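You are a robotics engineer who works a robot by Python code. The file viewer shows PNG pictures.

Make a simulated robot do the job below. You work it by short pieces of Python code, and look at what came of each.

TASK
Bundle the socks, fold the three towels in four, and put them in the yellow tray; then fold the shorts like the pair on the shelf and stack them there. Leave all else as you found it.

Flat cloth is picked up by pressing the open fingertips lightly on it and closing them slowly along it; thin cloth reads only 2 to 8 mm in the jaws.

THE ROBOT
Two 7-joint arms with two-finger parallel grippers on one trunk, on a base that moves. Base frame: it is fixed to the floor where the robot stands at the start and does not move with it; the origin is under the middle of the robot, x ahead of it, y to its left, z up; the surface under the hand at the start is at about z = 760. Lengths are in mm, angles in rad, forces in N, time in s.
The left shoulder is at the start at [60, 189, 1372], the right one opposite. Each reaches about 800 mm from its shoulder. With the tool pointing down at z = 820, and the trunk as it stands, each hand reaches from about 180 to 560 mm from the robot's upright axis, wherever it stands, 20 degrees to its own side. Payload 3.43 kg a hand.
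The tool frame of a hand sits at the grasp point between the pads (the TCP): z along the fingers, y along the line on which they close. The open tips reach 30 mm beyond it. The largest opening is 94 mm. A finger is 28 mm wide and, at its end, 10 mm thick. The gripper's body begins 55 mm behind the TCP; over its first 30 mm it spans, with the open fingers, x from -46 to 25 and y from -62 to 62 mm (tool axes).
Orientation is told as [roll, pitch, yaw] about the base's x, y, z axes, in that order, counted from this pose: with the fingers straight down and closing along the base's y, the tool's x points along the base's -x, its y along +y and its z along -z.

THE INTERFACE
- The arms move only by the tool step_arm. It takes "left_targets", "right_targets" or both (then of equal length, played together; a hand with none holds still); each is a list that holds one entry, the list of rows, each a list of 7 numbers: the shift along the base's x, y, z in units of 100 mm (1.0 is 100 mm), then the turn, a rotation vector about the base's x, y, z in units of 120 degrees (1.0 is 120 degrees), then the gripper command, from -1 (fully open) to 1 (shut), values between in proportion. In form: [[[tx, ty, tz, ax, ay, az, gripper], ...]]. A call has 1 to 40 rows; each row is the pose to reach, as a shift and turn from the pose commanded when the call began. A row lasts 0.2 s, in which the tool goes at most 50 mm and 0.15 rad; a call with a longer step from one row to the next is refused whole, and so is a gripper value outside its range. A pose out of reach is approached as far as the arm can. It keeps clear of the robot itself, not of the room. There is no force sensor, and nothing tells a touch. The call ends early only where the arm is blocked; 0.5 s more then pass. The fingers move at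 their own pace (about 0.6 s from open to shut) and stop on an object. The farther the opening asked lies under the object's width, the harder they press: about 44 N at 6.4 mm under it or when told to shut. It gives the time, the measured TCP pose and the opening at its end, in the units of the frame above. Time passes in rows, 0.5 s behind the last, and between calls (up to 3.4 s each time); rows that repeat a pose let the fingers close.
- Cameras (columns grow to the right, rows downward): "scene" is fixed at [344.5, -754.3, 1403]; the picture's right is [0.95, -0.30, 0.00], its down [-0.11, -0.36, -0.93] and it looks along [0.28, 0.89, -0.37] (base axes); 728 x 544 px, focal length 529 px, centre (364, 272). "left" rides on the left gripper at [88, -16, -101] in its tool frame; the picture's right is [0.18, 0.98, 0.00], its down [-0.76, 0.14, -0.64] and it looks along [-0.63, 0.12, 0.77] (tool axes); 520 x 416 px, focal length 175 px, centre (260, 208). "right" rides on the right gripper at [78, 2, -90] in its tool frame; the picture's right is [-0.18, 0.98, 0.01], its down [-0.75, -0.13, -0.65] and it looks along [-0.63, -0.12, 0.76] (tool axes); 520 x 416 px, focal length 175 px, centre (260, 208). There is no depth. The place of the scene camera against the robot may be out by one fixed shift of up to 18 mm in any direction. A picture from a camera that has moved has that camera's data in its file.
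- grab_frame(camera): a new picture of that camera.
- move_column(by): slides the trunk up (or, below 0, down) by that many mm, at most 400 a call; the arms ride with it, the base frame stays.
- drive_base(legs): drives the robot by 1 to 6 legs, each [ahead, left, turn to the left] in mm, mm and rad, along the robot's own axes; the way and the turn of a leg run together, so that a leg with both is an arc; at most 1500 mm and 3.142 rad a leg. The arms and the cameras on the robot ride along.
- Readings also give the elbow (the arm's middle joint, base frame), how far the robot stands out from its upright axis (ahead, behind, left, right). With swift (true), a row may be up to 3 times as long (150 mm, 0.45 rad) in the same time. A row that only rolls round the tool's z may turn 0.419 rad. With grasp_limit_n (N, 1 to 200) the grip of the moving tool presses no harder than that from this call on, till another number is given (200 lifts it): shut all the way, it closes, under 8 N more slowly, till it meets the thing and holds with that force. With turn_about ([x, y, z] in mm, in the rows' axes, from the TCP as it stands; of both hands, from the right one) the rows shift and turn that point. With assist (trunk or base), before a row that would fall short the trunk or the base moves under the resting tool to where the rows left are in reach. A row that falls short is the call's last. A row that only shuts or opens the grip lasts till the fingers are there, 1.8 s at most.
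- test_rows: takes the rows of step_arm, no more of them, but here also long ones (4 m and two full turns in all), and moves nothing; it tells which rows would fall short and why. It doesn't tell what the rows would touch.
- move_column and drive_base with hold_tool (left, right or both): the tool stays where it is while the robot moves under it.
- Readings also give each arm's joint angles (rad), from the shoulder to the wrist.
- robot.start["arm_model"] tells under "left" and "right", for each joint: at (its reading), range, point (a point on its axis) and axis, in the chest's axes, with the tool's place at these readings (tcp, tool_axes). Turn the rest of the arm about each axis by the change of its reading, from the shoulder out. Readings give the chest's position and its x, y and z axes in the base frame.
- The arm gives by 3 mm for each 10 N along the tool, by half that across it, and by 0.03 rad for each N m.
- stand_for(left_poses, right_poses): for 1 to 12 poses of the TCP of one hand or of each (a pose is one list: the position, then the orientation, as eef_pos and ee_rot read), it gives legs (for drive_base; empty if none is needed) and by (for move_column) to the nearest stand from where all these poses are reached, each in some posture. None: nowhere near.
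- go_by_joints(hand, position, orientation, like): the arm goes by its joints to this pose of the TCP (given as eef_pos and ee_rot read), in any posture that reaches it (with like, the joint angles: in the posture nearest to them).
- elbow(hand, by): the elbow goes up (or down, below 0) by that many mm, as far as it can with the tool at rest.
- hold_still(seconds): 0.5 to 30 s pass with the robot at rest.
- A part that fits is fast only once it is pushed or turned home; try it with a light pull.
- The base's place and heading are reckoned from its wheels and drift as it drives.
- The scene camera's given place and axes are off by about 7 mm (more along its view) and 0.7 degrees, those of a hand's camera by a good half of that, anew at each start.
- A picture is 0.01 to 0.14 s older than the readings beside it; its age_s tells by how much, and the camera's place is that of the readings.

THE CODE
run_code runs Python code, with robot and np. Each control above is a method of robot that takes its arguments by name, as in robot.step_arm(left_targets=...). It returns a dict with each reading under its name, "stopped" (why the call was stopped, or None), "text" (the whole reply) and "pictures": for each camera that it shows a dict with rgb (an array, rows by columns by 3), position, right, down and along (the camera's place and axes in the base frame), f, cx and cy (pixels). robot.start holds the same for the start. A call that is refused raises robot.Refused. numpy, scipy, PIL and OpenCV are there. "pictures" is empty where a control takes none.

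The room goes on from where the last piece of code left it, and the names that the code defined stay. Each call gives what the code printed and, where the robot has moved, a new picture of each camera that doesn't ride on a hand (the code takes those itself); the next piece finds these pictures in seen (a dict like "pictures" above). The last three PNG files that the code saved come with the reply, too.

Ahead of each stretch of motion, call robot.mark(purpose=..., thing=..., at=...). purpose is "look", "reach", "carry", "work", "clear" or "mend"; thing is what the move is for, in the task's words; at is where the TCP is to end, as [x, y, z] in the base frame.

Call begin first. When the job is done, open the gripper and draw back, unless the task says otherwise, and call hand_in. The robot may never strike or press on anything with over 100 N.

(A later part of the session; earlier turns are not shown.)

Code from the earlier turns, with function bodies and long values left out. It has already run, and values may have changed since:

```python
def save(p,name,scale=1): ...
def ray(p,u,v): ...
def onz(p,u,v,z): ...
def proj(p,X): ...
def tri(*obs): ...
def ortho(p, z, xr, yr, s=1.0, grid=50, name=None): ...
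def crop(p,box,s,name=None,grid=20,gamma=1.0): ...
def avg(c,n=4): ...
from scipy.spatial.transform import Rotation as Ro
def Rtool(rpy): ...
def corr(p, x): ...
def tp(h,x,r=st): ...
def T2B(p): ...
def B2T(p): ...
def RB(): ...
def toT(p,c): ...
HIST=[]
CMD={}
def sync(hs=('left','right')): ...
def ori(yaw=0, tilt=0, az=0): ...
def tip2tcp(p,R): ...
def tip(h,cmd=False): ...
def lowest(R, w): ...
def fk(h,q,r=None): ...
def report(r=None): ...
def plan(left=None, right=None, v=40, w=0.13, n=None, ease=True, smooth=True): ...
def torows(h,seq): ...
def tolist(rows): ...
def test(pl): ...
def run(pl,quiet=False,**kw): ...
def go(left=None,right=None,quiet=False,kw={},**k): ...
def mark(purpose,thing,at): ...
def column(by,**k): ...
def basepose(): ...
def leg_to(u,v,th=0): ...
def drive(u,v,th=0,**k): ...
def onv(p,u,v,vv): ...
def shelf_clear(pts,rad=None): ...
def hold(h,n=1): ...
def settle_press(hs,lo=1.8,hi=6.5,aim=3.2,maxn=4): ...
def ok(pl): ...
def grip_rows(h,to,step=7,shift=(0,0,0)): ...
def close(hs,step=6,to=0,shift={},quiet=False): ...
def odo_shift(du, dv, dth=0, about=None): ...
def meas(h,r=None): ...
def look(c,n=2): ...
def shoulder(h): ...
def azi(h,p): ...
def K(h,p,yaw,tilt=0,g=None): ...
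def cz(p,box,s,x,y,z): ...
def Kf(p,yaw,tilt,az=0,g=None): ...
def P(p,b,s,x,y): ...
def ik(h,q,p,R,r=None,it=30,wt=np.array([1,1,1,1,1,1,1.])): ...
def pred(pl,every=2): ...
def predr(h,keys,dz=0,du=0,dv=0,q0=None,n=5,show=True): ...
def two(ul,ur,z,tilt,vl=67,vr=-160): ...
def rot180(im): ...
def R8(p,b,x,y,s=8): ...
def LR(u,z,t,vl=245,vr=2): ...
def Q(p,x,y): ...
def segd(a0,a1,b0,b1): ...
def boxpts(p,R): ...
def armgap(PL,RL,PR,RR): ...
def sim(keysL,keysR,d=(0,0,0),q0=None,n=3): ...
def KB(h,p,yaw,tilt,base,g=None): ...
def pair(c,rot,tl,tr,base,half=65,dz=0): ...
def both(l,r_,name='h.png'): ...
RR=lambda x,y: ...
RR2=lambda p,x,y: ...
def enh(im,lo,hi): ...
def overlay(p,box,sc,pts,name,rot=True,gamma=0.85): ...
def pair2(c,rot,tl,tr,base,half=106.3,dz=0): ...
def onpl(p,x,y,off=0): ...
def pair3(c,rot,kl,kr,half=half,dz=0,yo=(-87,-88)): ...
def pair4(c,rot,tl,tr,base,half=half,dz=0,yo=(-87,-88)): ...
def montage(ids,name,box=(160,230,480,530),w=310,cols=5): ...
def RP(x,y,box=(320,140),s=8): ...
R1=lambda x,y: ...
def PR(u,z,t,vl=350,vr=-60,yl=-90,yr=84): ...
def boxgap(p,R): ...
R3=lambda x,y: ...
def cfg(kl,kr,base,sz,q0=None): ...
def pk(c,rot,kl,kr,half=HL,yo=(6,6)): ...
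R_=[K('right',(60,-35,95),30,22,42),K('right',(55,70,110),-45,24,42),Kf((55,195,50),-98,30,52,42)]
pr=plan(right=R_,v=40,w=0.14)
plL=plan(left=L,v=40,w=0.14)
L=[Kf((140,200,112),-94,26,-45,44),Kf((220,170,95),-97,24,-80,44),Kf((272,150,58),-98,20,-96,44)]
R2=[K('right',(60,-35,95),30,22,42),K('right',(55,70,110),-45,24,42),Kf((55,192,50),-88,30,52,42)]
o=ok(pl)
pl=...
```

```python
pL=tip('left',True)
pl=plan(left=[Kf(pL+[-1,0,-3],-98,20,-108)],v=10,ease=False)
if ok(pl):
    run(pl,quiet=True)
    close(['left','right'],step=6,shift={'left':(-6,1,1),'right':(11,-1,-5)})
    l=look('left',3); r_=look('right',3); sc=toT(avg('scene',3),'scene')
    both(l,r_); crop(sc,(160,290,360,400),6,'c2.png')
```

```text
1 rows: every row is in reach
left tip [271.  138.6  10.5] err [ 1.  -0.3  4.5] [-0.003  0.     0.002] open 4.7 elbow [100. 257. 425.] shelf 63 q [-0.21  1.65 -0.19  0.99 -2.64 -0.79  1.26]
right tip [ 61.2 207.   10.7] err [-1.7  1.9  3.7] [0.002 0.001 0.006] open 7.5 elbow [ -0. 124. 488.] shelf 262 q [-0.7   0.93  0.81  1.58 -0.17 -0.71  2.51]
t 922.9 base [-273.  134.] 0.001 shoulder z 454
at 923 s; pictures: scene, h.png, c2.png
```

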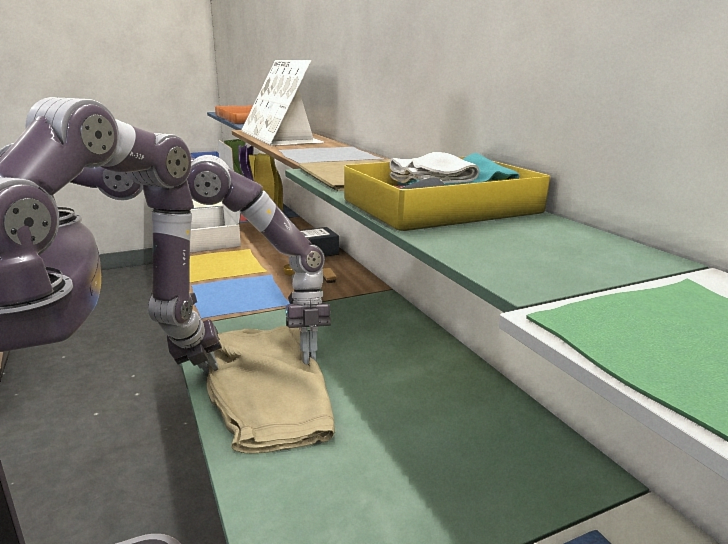

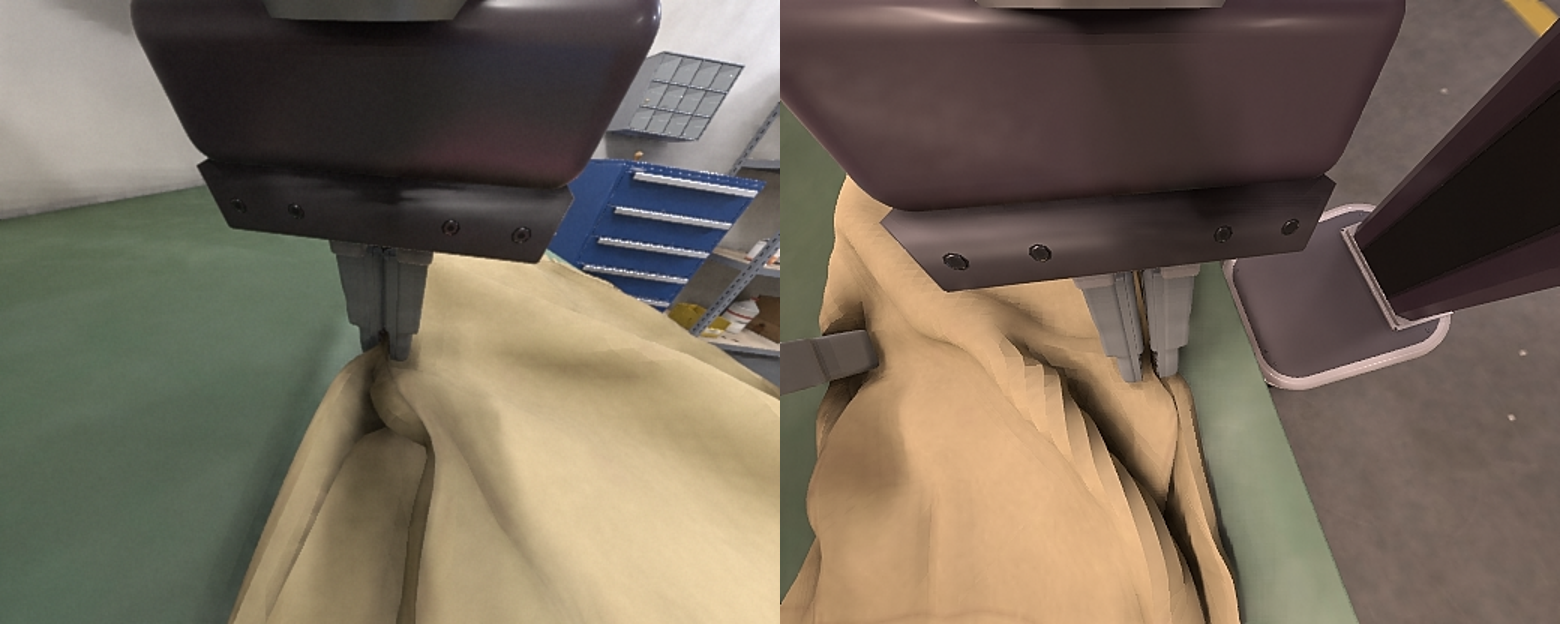

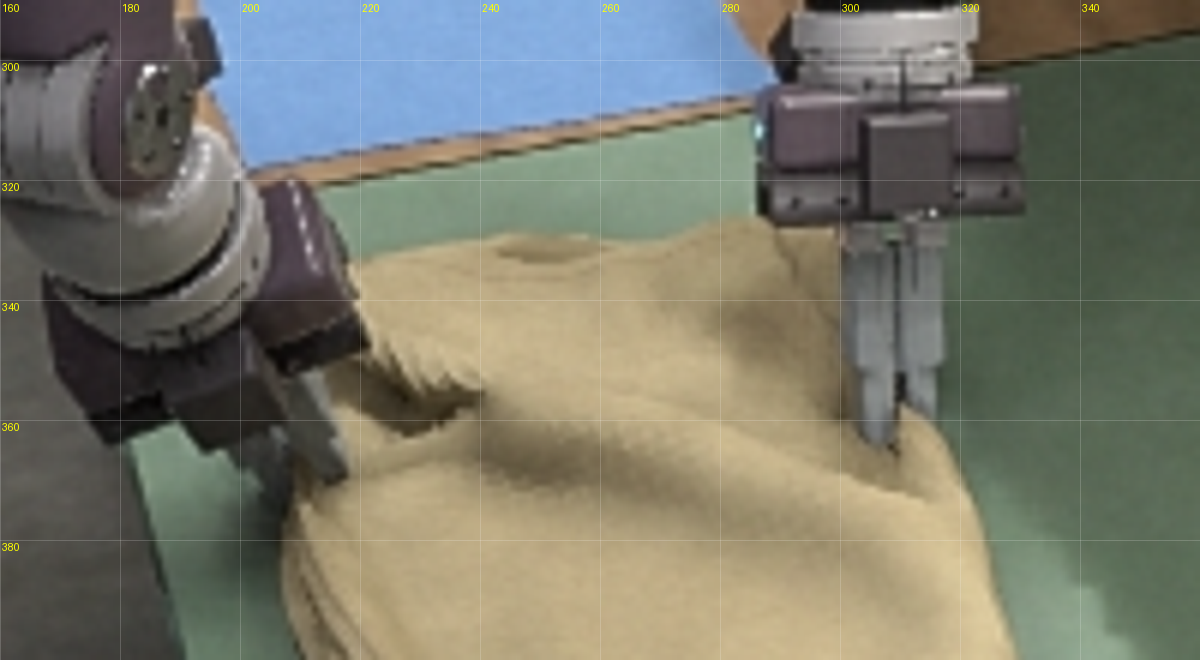

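```python
mark('work','shorts',(135,170,160))
ks=[pk((160,174,40),-106,(20,-100),(30,52),half=112,yo=(8,10)),pk((148,174,95),-97,(22,-85),(30,48),half=113,yo=(6,8)),pk((135,170,165),-85,(25,-60),(30,40),half=114)]
pl=plan(left=[k[0] for k in ks],right=[k[1] for k in ks],v=[18,28,35])
pred(pl,3)
if ok(pl):
    run(pl)
    l=look('left',3); r_=look('right',3); sc=toT(avg('scene',3),'scene')
    both(l,r_); crop(sc,(140,230,380,470),5,'c2.png')
```

```text
left shelf [63, 56, 49, 47, 46, 57, 68, 73] res 0 j6 [-0.77, -0.6, -0.39] q end [-0.14  0.95 -0.03  1.82 -1.94 -0.37  0.76]
right shelf [261, 266, 275, 288, 303, 320, 322, 323] res 0 j6 [-0.71, -0.72, -0.69] q end [-0.77  0.32  0.82  2.16  0.06 -0.68  2.1 ]
8 rows: every row is in reach
left tip [247.1 179.3 164.5] err [-1.1 -0.5 -0.5] [-0.003  0.01  -0.008] open 4.2 elbow [ 60. 285. 620.] shelf 73 q [-0.14  0.91  0.02  1.8  -1.94 -0.37  0.76]
right tip [ 22.2 161.2 164.3] err [ 0.9  1.1 -0.7] [-0.002  0.003  0.005] open 2.9 elbow [-64.  91. 643.] shelf 323 q [-0.78  0.31  0.82  2.17  0.06 -0.68  2.1 ]
t 925.0 base [-273.  134.] 0.001 shoulder z 454
at 926 s; pictures: scene, h.png, c2.png
```

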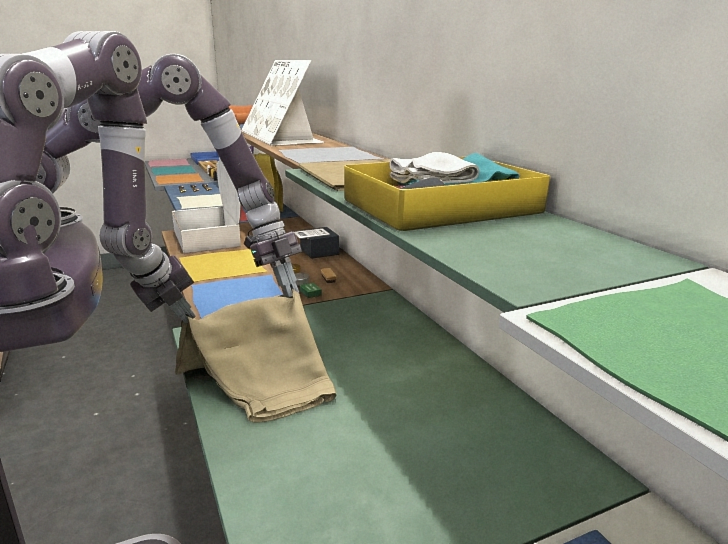

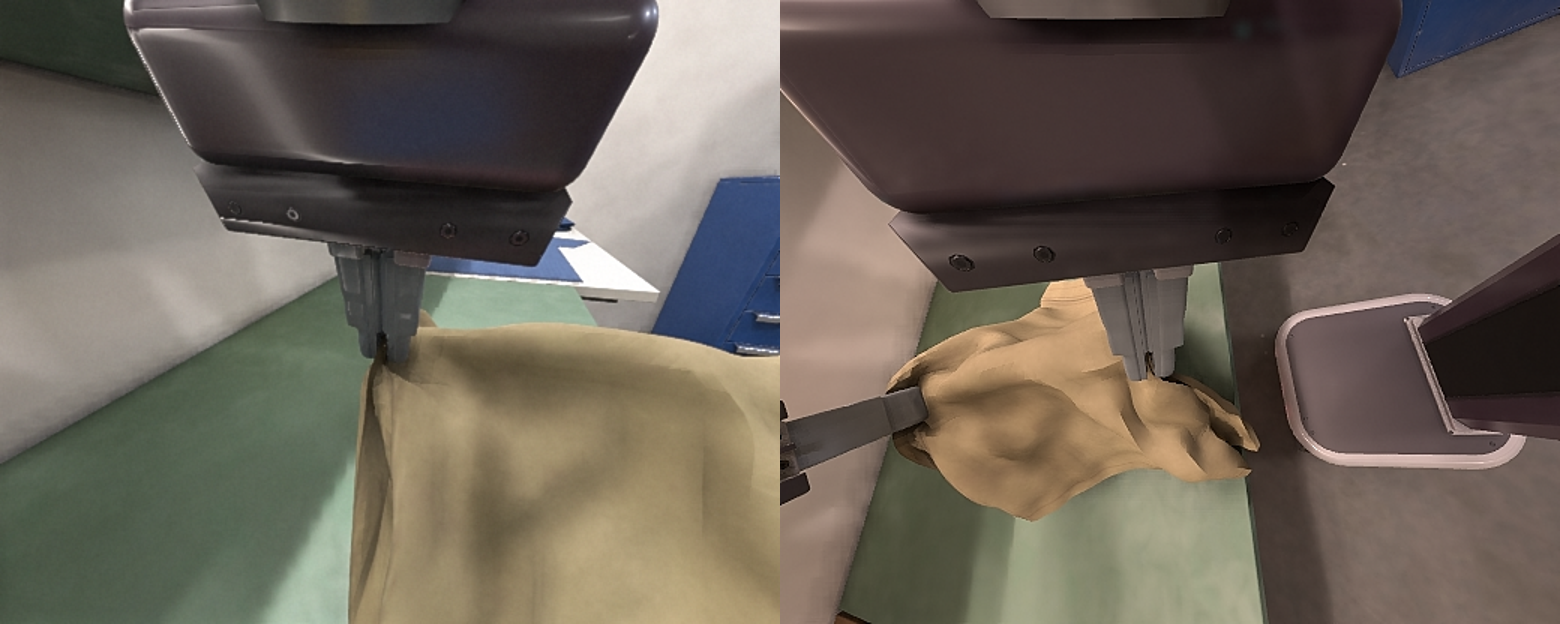

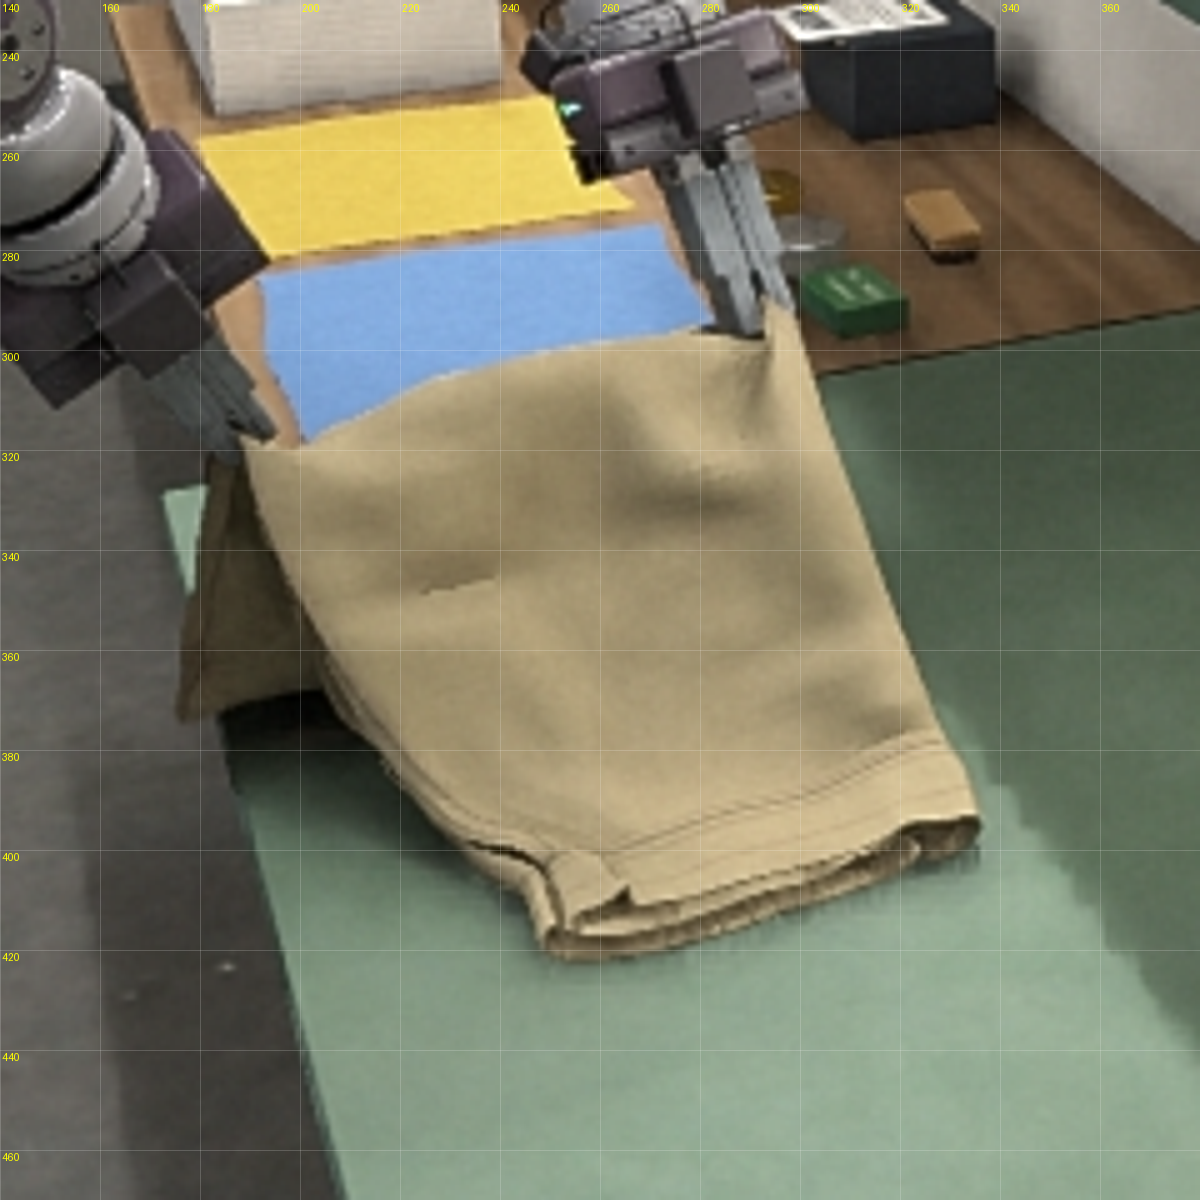

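```python
sc=toT(avg('scene',6),'scene'); r_=look('right',5)
crop(sc,(165,295,265,405),10,'c2.png',gamma=0.7)
crop(r_,(170,80,330,220),7,'c.png',gamma=0.7)
l=look('left',3); crop(l,(0,0,520,260),3,'c3.png',gamma=0.8)
```

```text
at 926 s; pictures: c2.png, c.png, c3.png
```

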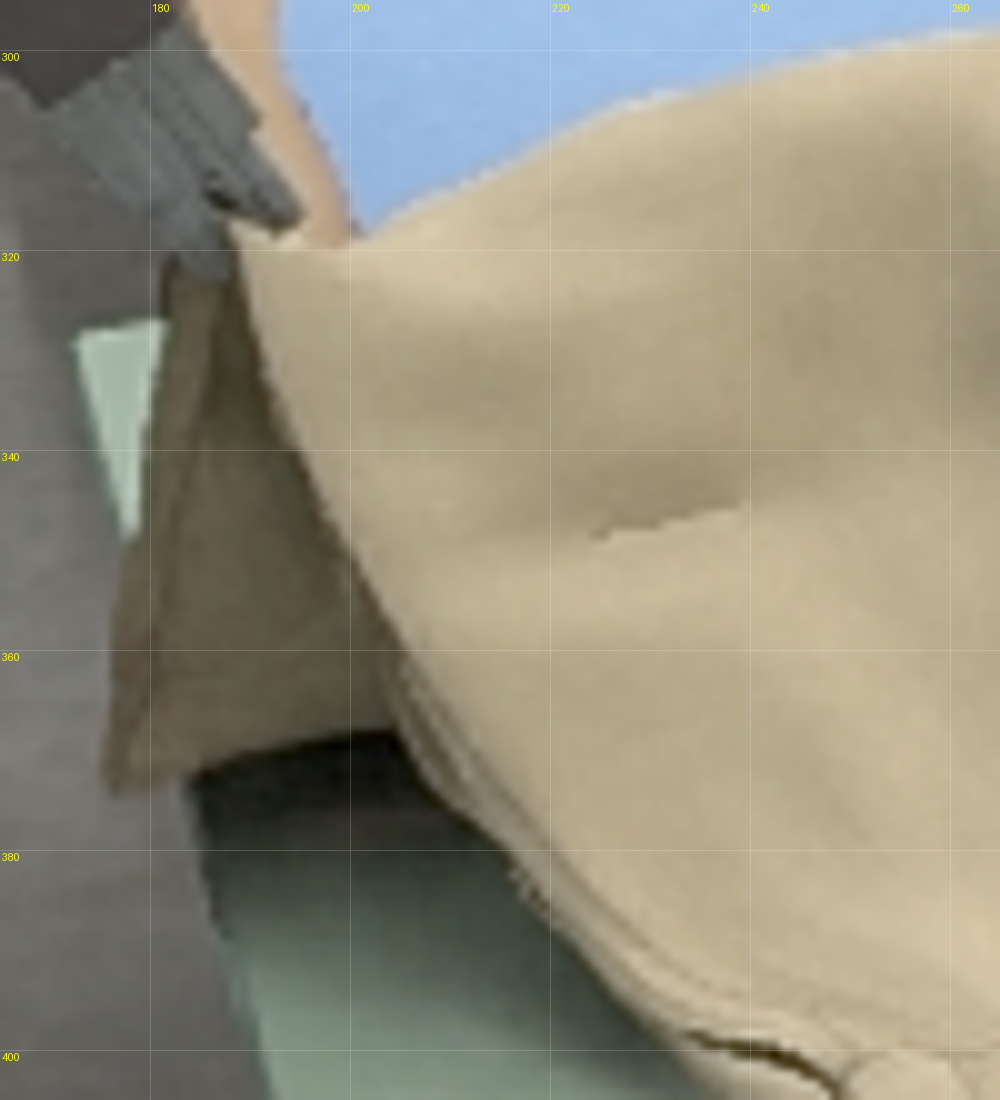

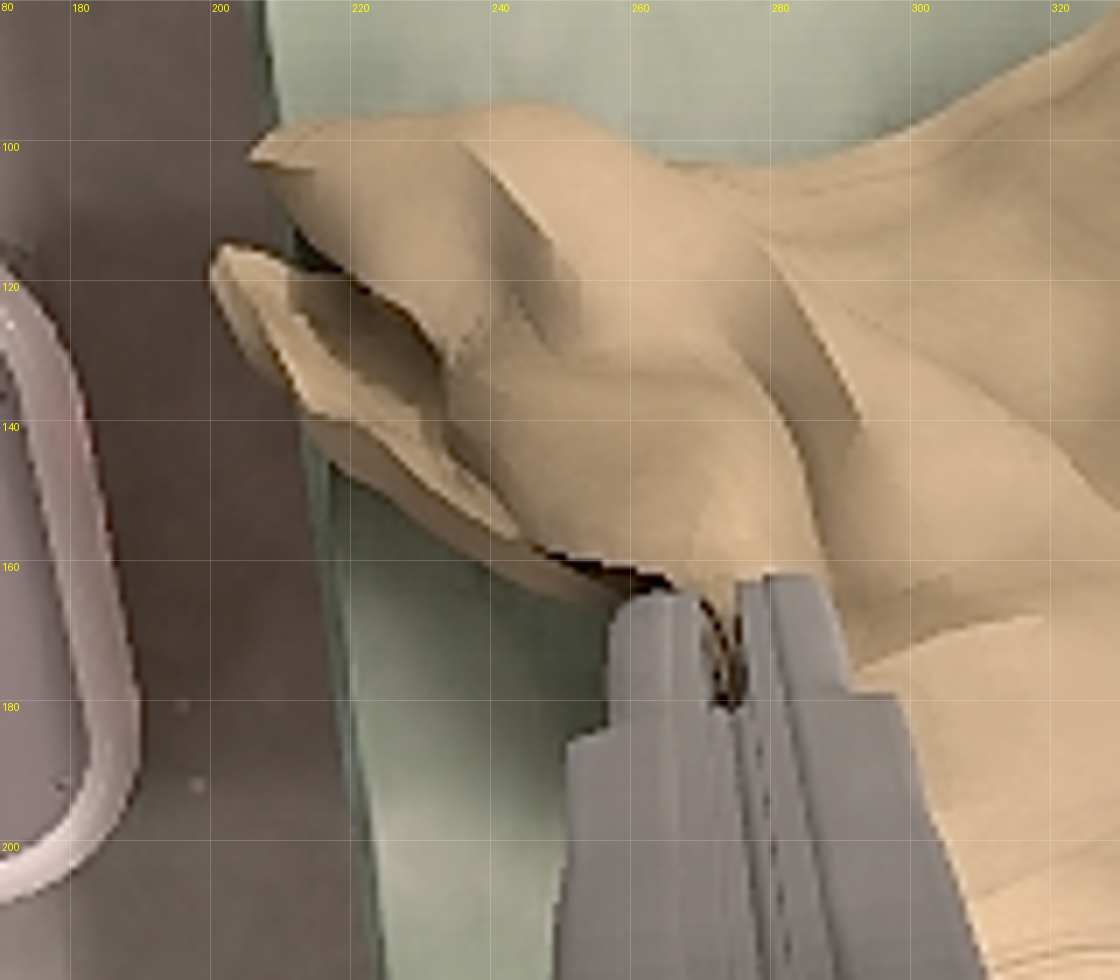

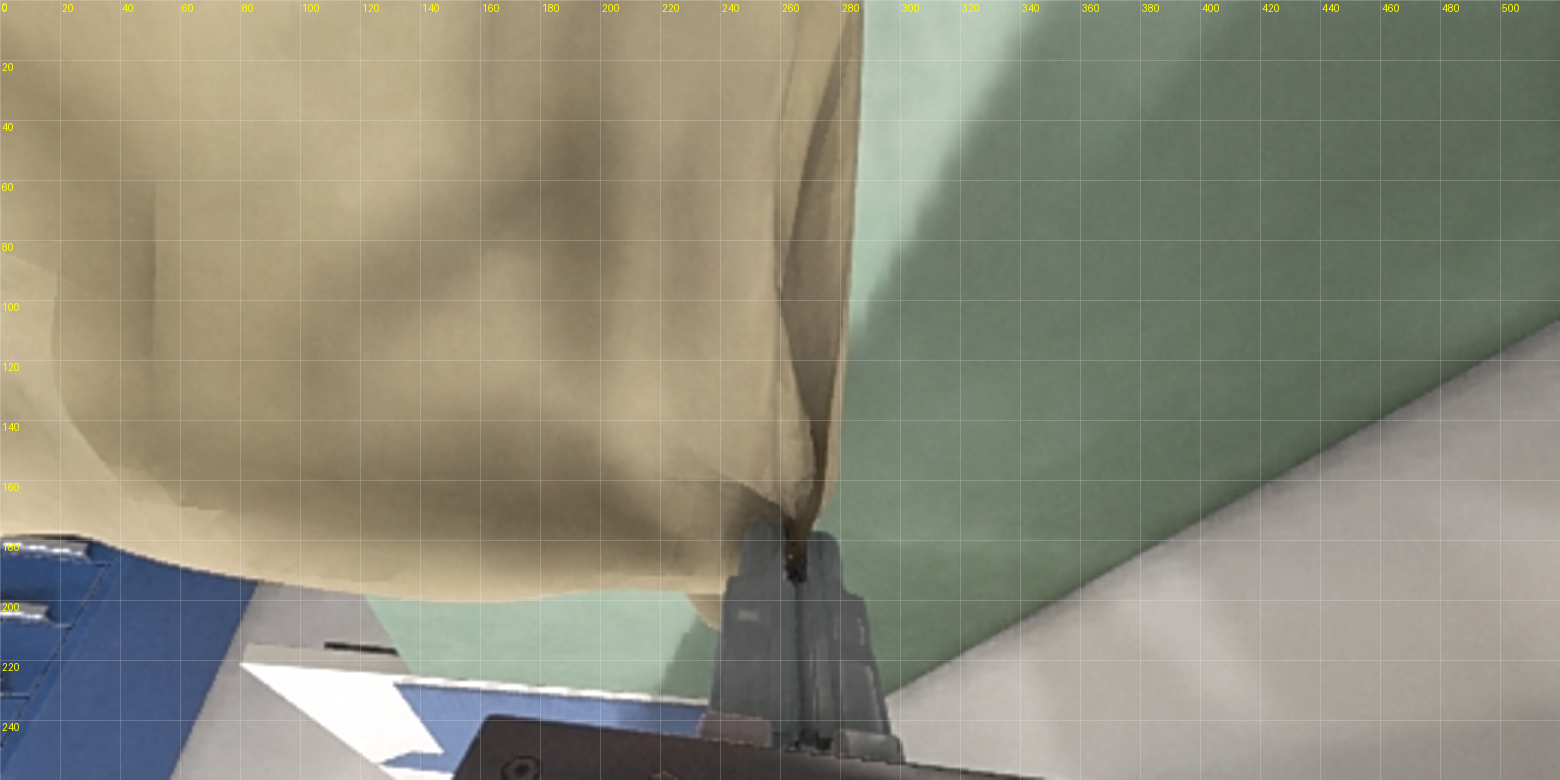

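```python
HL=112
mark('carry','shorts',(190,145,345))
ks=[pk((135,165,245),-62,(33,-32),(32,28),half=HL),pk((160,155,310),-31,(40,-15),(38,15),half=HL),pair4((190,145,345),0,45,45,(-273,134),half=HL,yo=(4,4))]
pl=plan(left=[k[0] for k in ks],right=[k[1] for k in ks],v=28,w=0.10)
print([round(np.linalg.norm((a[0]+30*a[1][:,2])-(b[0]+30*b[1][:,2])),1) for a,b in zip(pl['left'],pl['right'])])
pred(pl,2); print(ok(pl))
```

```text
[np.float64(227.3), np.float64(226.0), np.float64(224.6), np.float64(223.8), np.float64(223.8), np.float64(224.3), np.float64(224.7), np.float64(224.9), np.float64(225.2), np.float64(225.2), np.float64(224.8), np.float64(223.5), np.float64(222.0), np.float64(220.9), np.float64(220.7), np.float64(221.4), np.float64(222.9), np.float64(224.0)]
left shelf [75, 81, 91, 102, 114, 123, 131, 138, 146, 154, 162, 169, 177, 185, 194, 202, 209, 213] res 0 j6 [-0.35, -0.31, -0.28, -0.28, -0.27, -0.26, -0.26, -0.28, -0.3] q end [-0.16 -0.1   0.55  2.21 -0.   -0.3   0.23]
right shelf [323, 322, 320, 319, 318, 316, 311, 305, 298, 290, 281, 273, 263, 252, 240, 227, 216, 210] res 0 j6 [-0.67, -0.61, -0.55, -0.49, -0.44, -0.41, -0.4, -0.38, -0.38] q end [-0.22  0.07  0.32  2.34  0.01 -0.38  0.14]
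18 rows: every row is in reach
True
at 926 s; pictures: scene
```

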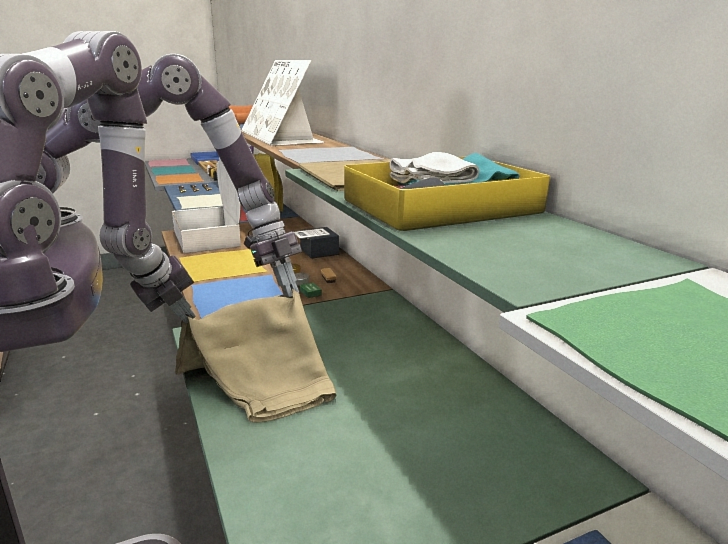

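```python
HL=111
ks=[pk((135,165,245),-62,(33,-32),(32,28),half=HL),pk((160,155,310),-31,(40,-15),(38,15),half=HL),pair4((190,145,345),0,45,45,(-273,134),half=HL,yo=(4,4))]
pl=plan(left=[k[0] for k in ks],right=[k[1] for k in ks],v=28,w=0.10)
if ok(pl):
    run(pl)
    l=look('left',3); r_=look('right',3); sc=toT(avg('scene',4),'scene')
    both(l,r_); crop(sc,(170,160,370,420),4.5,'c2.png')
```

```text
18 rows: every row is in reach
left tip [190.4 255.2 345.2] err [ 0.4 -0.6  0.2] [-0.005  0.001 -0.006] open 4.2 elbow [-119.  307.  749.] shelf 215 q [-0.16  0.02  0.36  2.33 -0.03 -0.35  0.26]
right tip [191.   35.4 344.6] err [ 1.2  1.3 -0.2] [-0.003  0.007  0.004] open 2.6 elbow [-114.  -33.  744.] shelf 211 q [-0.23  0.01  0.43  2.27  0.02 -0.35  0.13]
t 929.8 base [-273.  134.] -0.001 shoulder z 456
at 934 s; pictures: scene, h.png, c2.png
```

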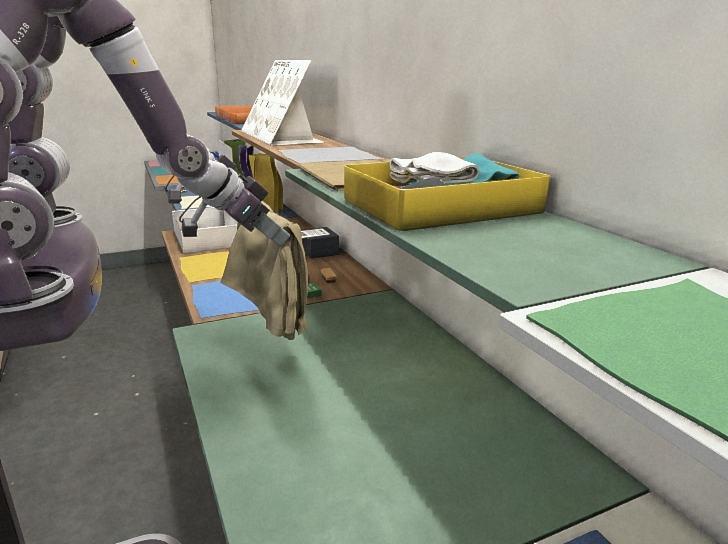

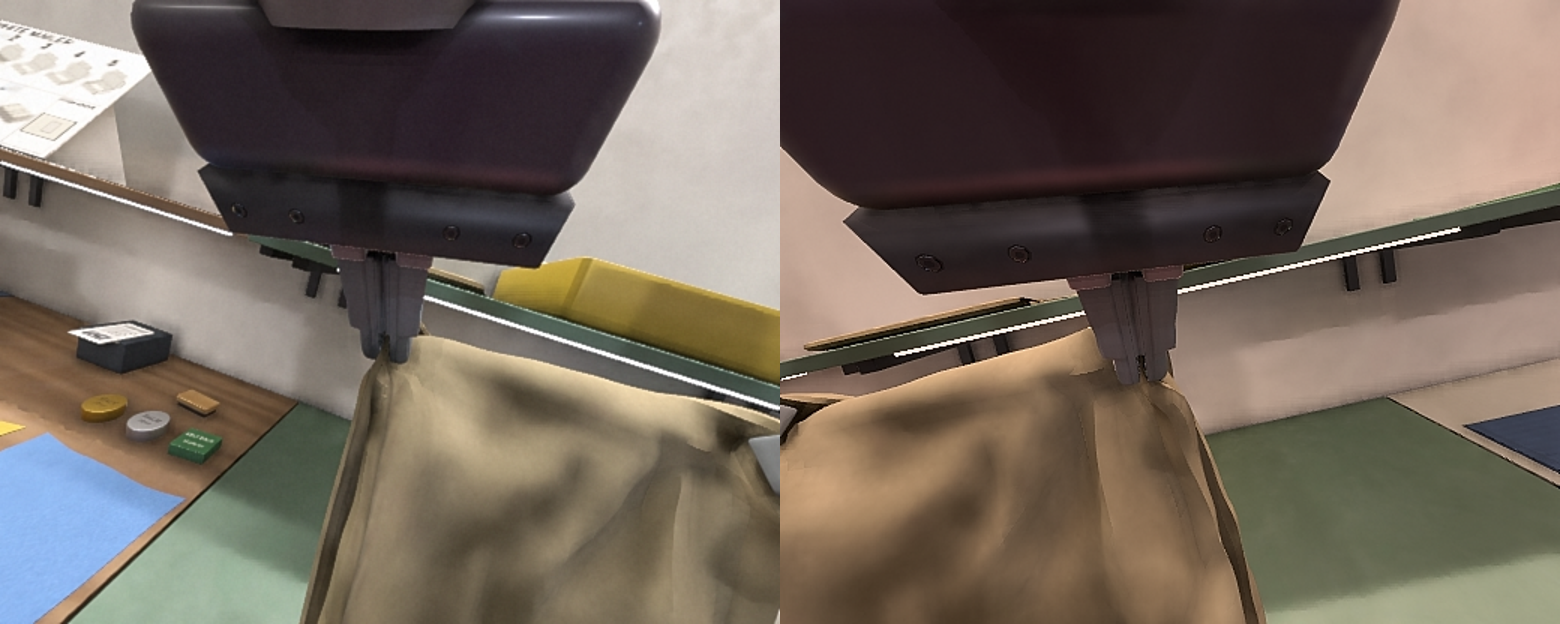

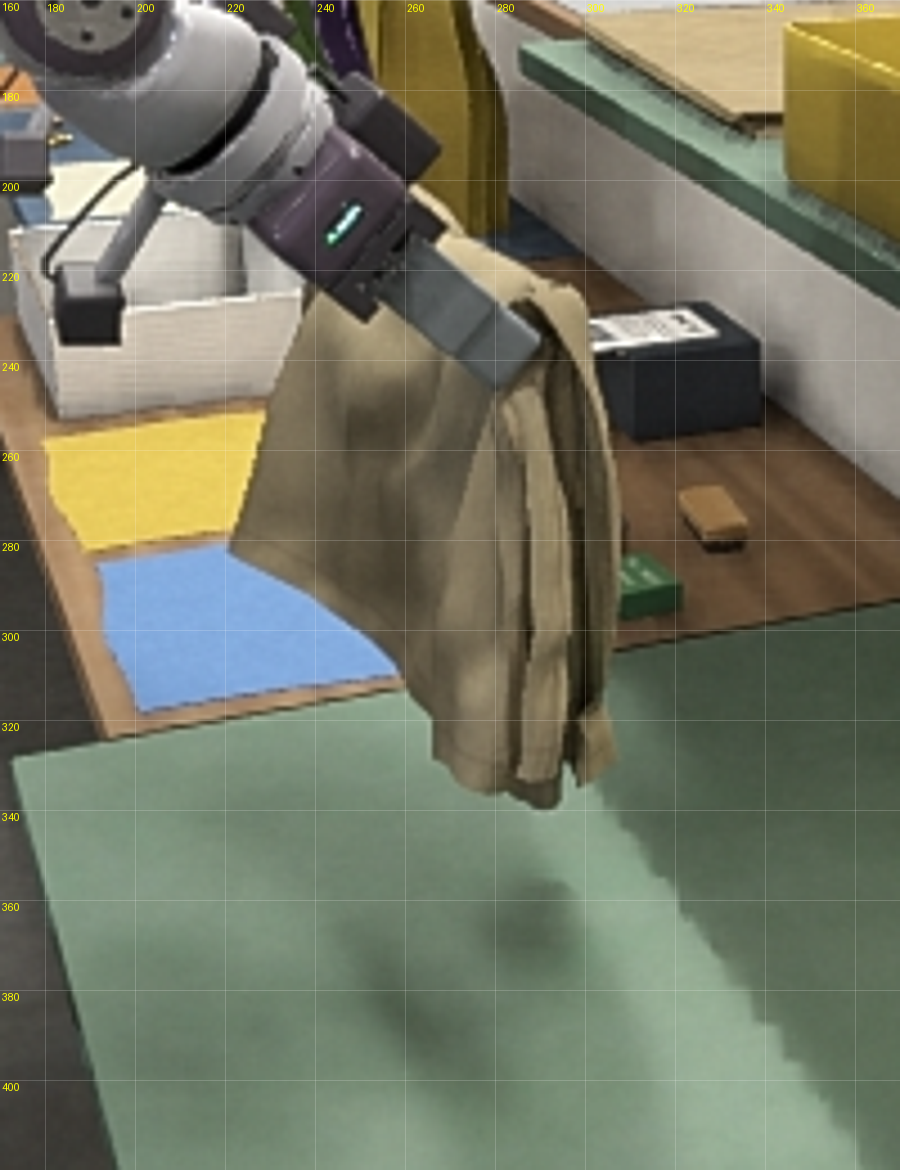

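```python
print(type(HIST),len(HIST))
e=HIST[-1] if isinstance(HIST,list) else list(HIST.items())[-1]
print(type(e), e.keys() if isinstance(e,dict) else [type(x) for x in e])
try:
    P=[(i,np.round(x['position']).tolist()) for i,x in enumerate(HIST)]
    print(P[:60])
except Exception as ex: print(ex)
crop(sc,(0,200,728,544),2,'c2.png',gamma=0.7)
```

```text
<class 'list'> 513
<class 'dict'> dict_keys(['position', 'right', 'down', 'along', 'f', 'cx', 'cy', 'age_s', 'rgb', 'raw', 'cam'])
[(0, [142.0, 20.0, 422.0]), (1, [90.0, -374.0, 432.0]), (2, [210.0, -177.0, 130.0]), (3, [211.0, -177.0, 125.0]), (4, [211.0, -177.0, 125.0]), (5, [280.0, -325.0, 150.0]), (6, [-69.0, -871.0, 642.0]), (7, [280.0, -325.0, 150.0]), (8, [317.0, -250.0, 95.0]), (9, [207.0, -296.0, 118.0]), (10, [-69.0, -871.0, 642.0]), (11, [-57.0, -201.0, 151.0]), (12, [245.0, -447.0, 162.0]), (13, [-69.0, -871.0, 642.0]), (14, [220.0, -420.0, 176.0]), (15, [-69.0, -871.0, 642.0]), (16, [23.0, -319.0, 147.0]), (17, [-69.0, -871.0, 642.0]), (18, [36.0, -17.0, 283.0]), (19, [24.0, -319.0, 147.0]), (20, [-69.0, -871.0, 642.0]), (21, [230.0, -433.0, 158.0]), (22, [-69.0, -871.0, 642.0]), (23, [51.0, -317.0, 162.0]), (24, [-69.0, -871.0, 642.0]), (25, [52.0, -317.0, 162.0]), (26, [-69.0, -871.0, 642.0]), (27, [141.0, -312.0, 198.0]), (28, [-69.0, -871.0, 642.0]), (29, [249.0, -361.0, 153.0]), (30, [-69.0, -871.0, 642.0]), (31, [85.0, -339.0, 140.0]), (32, [-69.0, -871.0, 642.0]), (33, [279.0, -432.0, 227.0]), (34, [-69.0, -871.0, 642.0]), (35, [237.0, 413.0, 231.0]), (36, [260.0, -163.0, 227.0]), (37, [225.0, 418.0, 141.0]), (38, [246.0, -155.0, 133.0]), (39, [-69.0, -871.0, 642.0]), (40, [14.0, 420.0, 151.0]), (41, [34.0, -146.0, 153.0]), (42, [-69.0, -871.0, 642.0]), (43, [-11.0, 421.0, 125.0]), (44, [6.0, -145.0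, 127.0]), (45, [-69.0, -871.0, 642.0]), (46, [6.0, 424.0, 192.0]), (47, [22.0, -147.0, 190.0]), (48, [-69.0, -871.0, 642.0]), (49, [105.0, 588.0, 269.0]), (50, [5.0, 369.0, 171.0]), (51, [4.0, 353.0, 138.0]), (52, [5.0, 325.0, 189.0]), (53, [105.0, 589.0, 269.0]), (54, [17.0, -80.0, 166.0]), (55, [-69.0, -871.0, 642.0]), (56, [18.0, -125.0, 121.0]), (57, [-69.0, -871.0, 642.0]), (58, [28.0, -139.0, 208.0]), (59, [-69.0, -871.0, 642.0])]
at 934 s; pictures: c2.png
```

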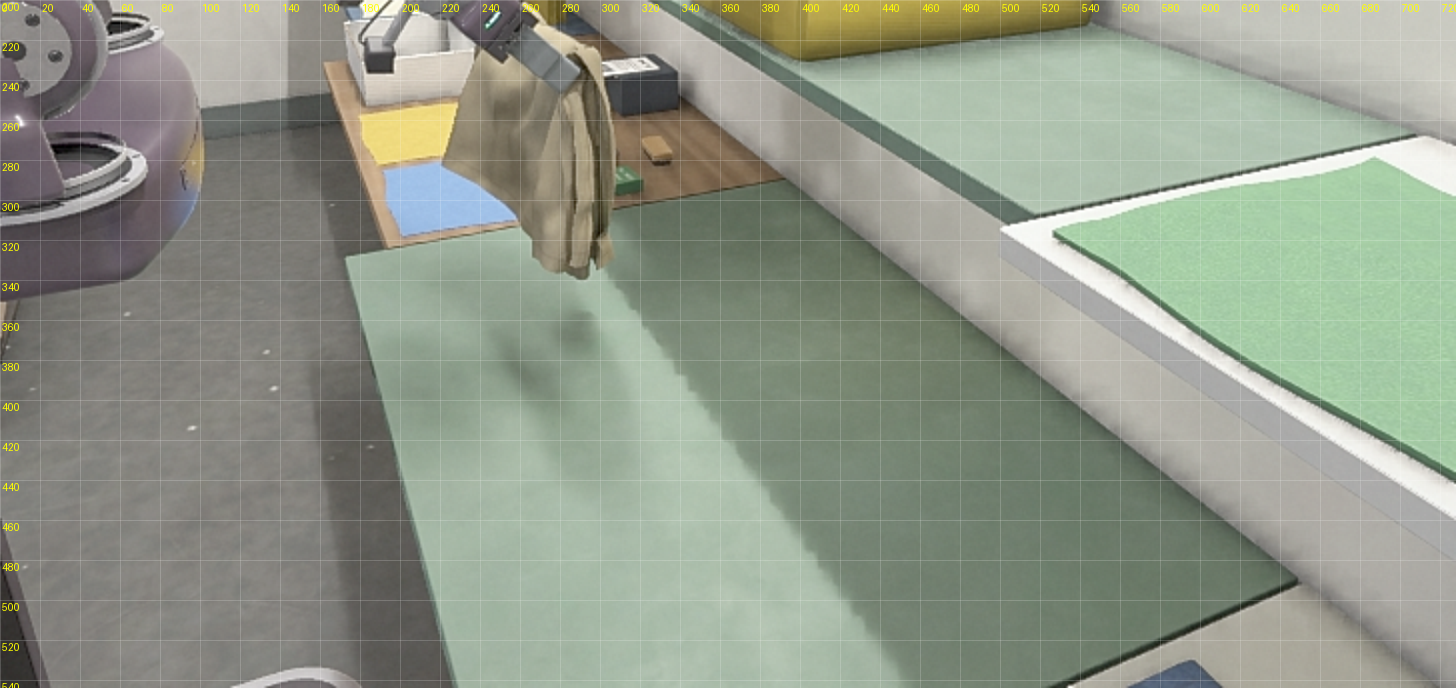

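```python
def proj(p,X):
    d=np.array(X,float)-p['position']; z=d@p['along']
    return (p['cx']+p['f']*(d@p['right'])/z,p['cy']+p['f']*(d@p['down'])/z,z)
cands=[]
for i,p in enumerate(HIST):
    if p['cam']=='scene': continue
    o=p['position']; best=None
    for uu in (200,150,100,60,30,10):
        X=np.array([uu,455,-700.]); t=(o[2]+30)/(o[2]-X[2]); 
        if o[0]+t*(X[0]-o[0])>0: continue
        x,y,z=proj(p,X)
        if z>0 and 0<x<520 and 0<y<225: best=uu;break
    if best: cands.append((best,i,np.round(o).tolist(),round(x),round(y)))
cands.sort(reverse=True); print(cands[:15])
from PIL import Image
ims=[]
for c in cands[:4]:
    p=HIST[c[1]]; a=(255*(np.asarray(p['rgb'],float)/255)**0.6).astype(np.uint8)
    im=Image.fromarray(a).resize((780,624)); 
    from PIL import ImageDraw
    d=ImageDraw.Draw(im)
    pts=[proj(p,X) for X in ([-200,580,-760],[190,580,-760],[190,300,-760])]
    d.line([(q[0]*1.5,q[1]*1.5) for q in pts],fill=(255,0,0))
    ims.append(im.rotate(180))
W=Image.new('RGB',(1560,1248))
for k,im in enumerate(ims): W.paste(im,((k%2)*780,(k//2)*624))
W.save('u.png')
```

```text
[(200, 168, [-62.0, 54.0, 175.0], 328, 149), (200, 11, [-57.0, -201.0, 151.0], 439, 78), (150, 219, [-49.0, -156.0, 178.0], 405, 106), (150, 218, [-53.0, 334.0, 171.0], 279, 140), (150, 169, [-58.0, -159.0, 171.0], 412, 91), (100, 413, [-26.0, 186.0, 130.0], 361, 15), (100, 247, [-38.0, 231.0, 166.0], 312, 95), (100, 240, [-38.0, 231.0, 166.0], 312, 95), (100, 238, [-32.0, -2.0, 166.0], 374, 54), (100, 237, [-38.0, 231.0, 166.0], 312, 95), (100, 109, [-37.0, 82.0, 154.0], 336, 123), (60, 509, [-44.0, 193.0, 297.0], 194, 81), (60, 508, [-44.0, 193.0, 297.0], 194, 81), (60, 404, [-22.0, 351.0, 179.0], 328, 30), (60, 383, [-21.0, 303.0, 191.0], 351, 51)]
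at 934 s; pictures: u.png
```

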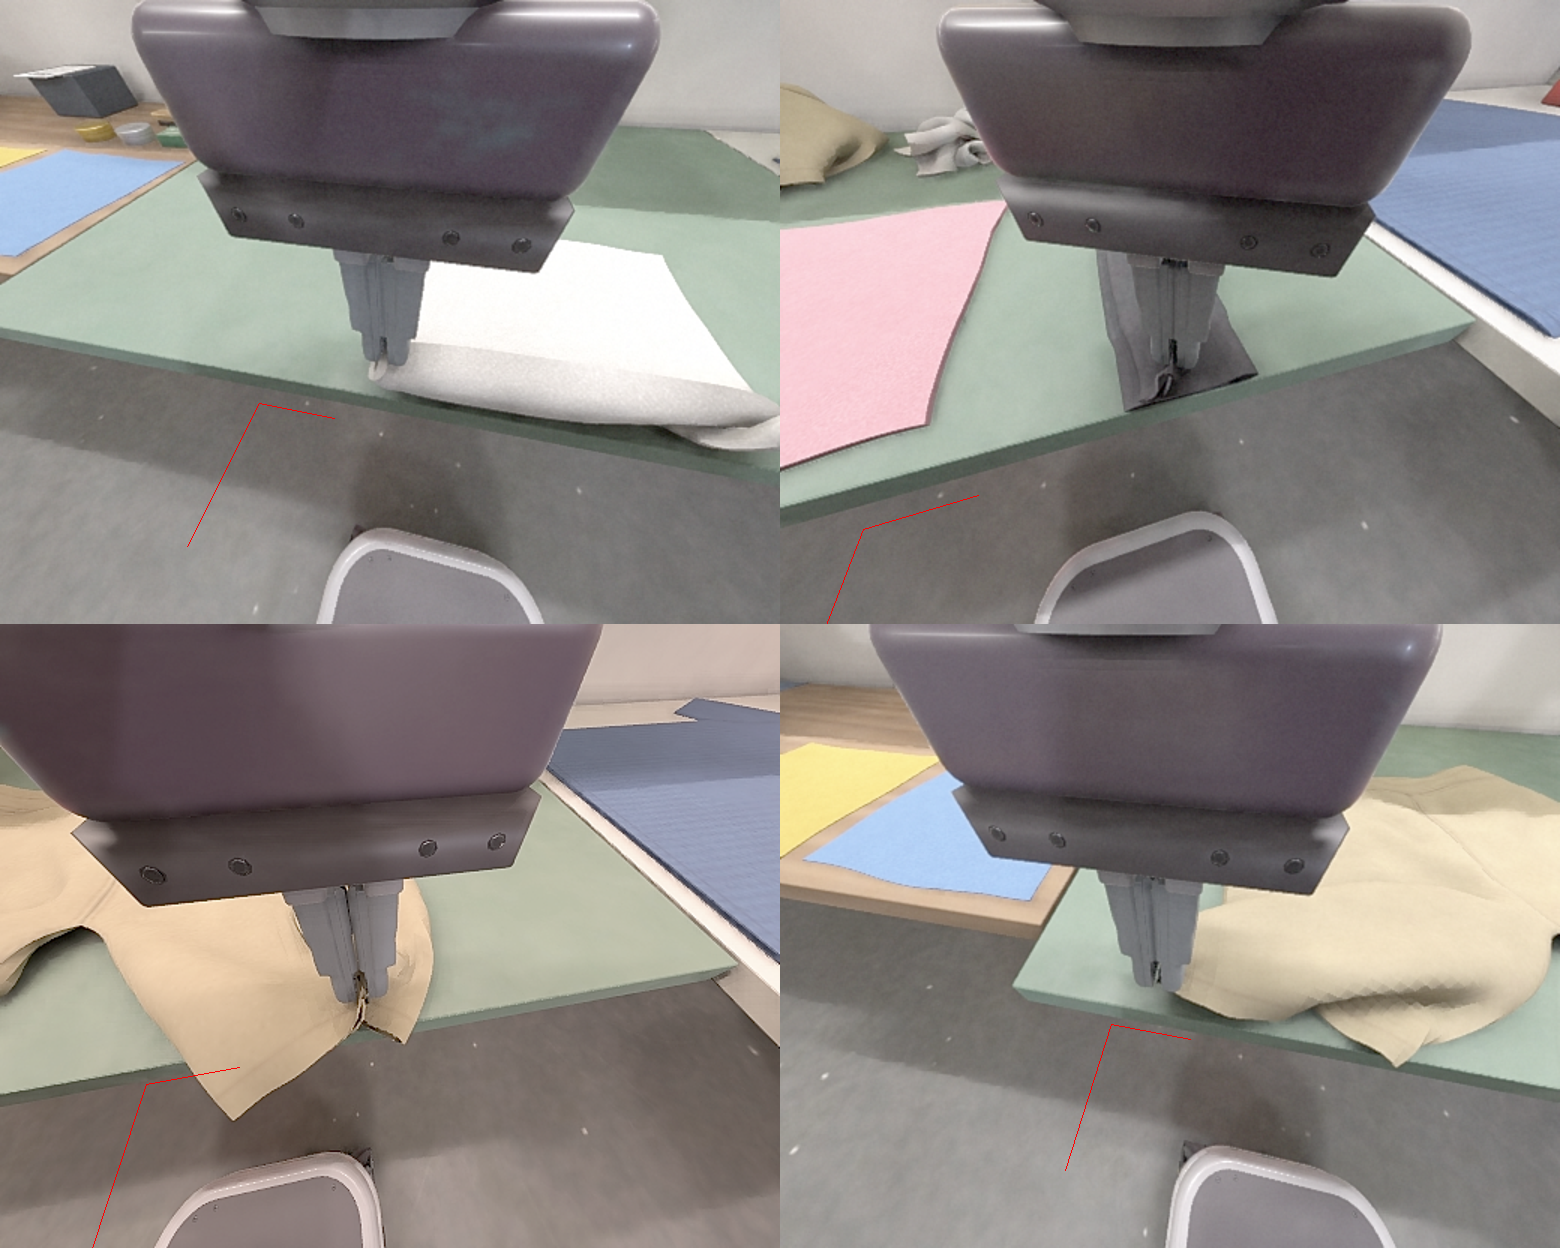

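```python
mark('carry','shorts',(263,321,540))
column(196)
drive(-200,308)
l=look('left',3); r_=look('right',3); sc=toT(avg('scene',4),'scene')
both(l,r_); crop(sc,(170,40,430,280),4.5,'c2.png')
```

```text
left tip [190.6 255.7 539.9] err [0. 0. 0.] [0. 0. 0.] open 4.2 elbow [-114.  307.  947.] shelf 324 q [-0.16  0.07  0.28  2.37 -0.03 -0.37  0.26]
right tip [191.4  35.9 539.6] err [0. 0. 0.] [0. 0. 0.] open 2.6 elbow [-112.  -32.  940.] shelf 318 q [-0.23  0.02  0.41  2.28  0.04 -0.36  0.12]
t 936.6 base [-273.  134.] -0.001 shoulder z 651
left tip [259.3 430.6 540.1] err [0. 0. 0.] [0. 0. 0.] open 4.2 elbow [-46. 481. 946.] shelf 282 q [-0.16  0.07  0.28  2.37 -0.01 -0.37  0.24]
right tip [260.9 210.8 540. ] err [0. 0. 0.] [0. 0. 0.] open 2.6 elbow [-43. 142. 940.] shelf 276 q [-0.23  0.02  0.41  2.29  0.03 -0.36  0.12]
t 939.0 base [-203.  304.] 0.001 shoulder z 651
at 942 s; pictures: scene, h.png, c2.png
```

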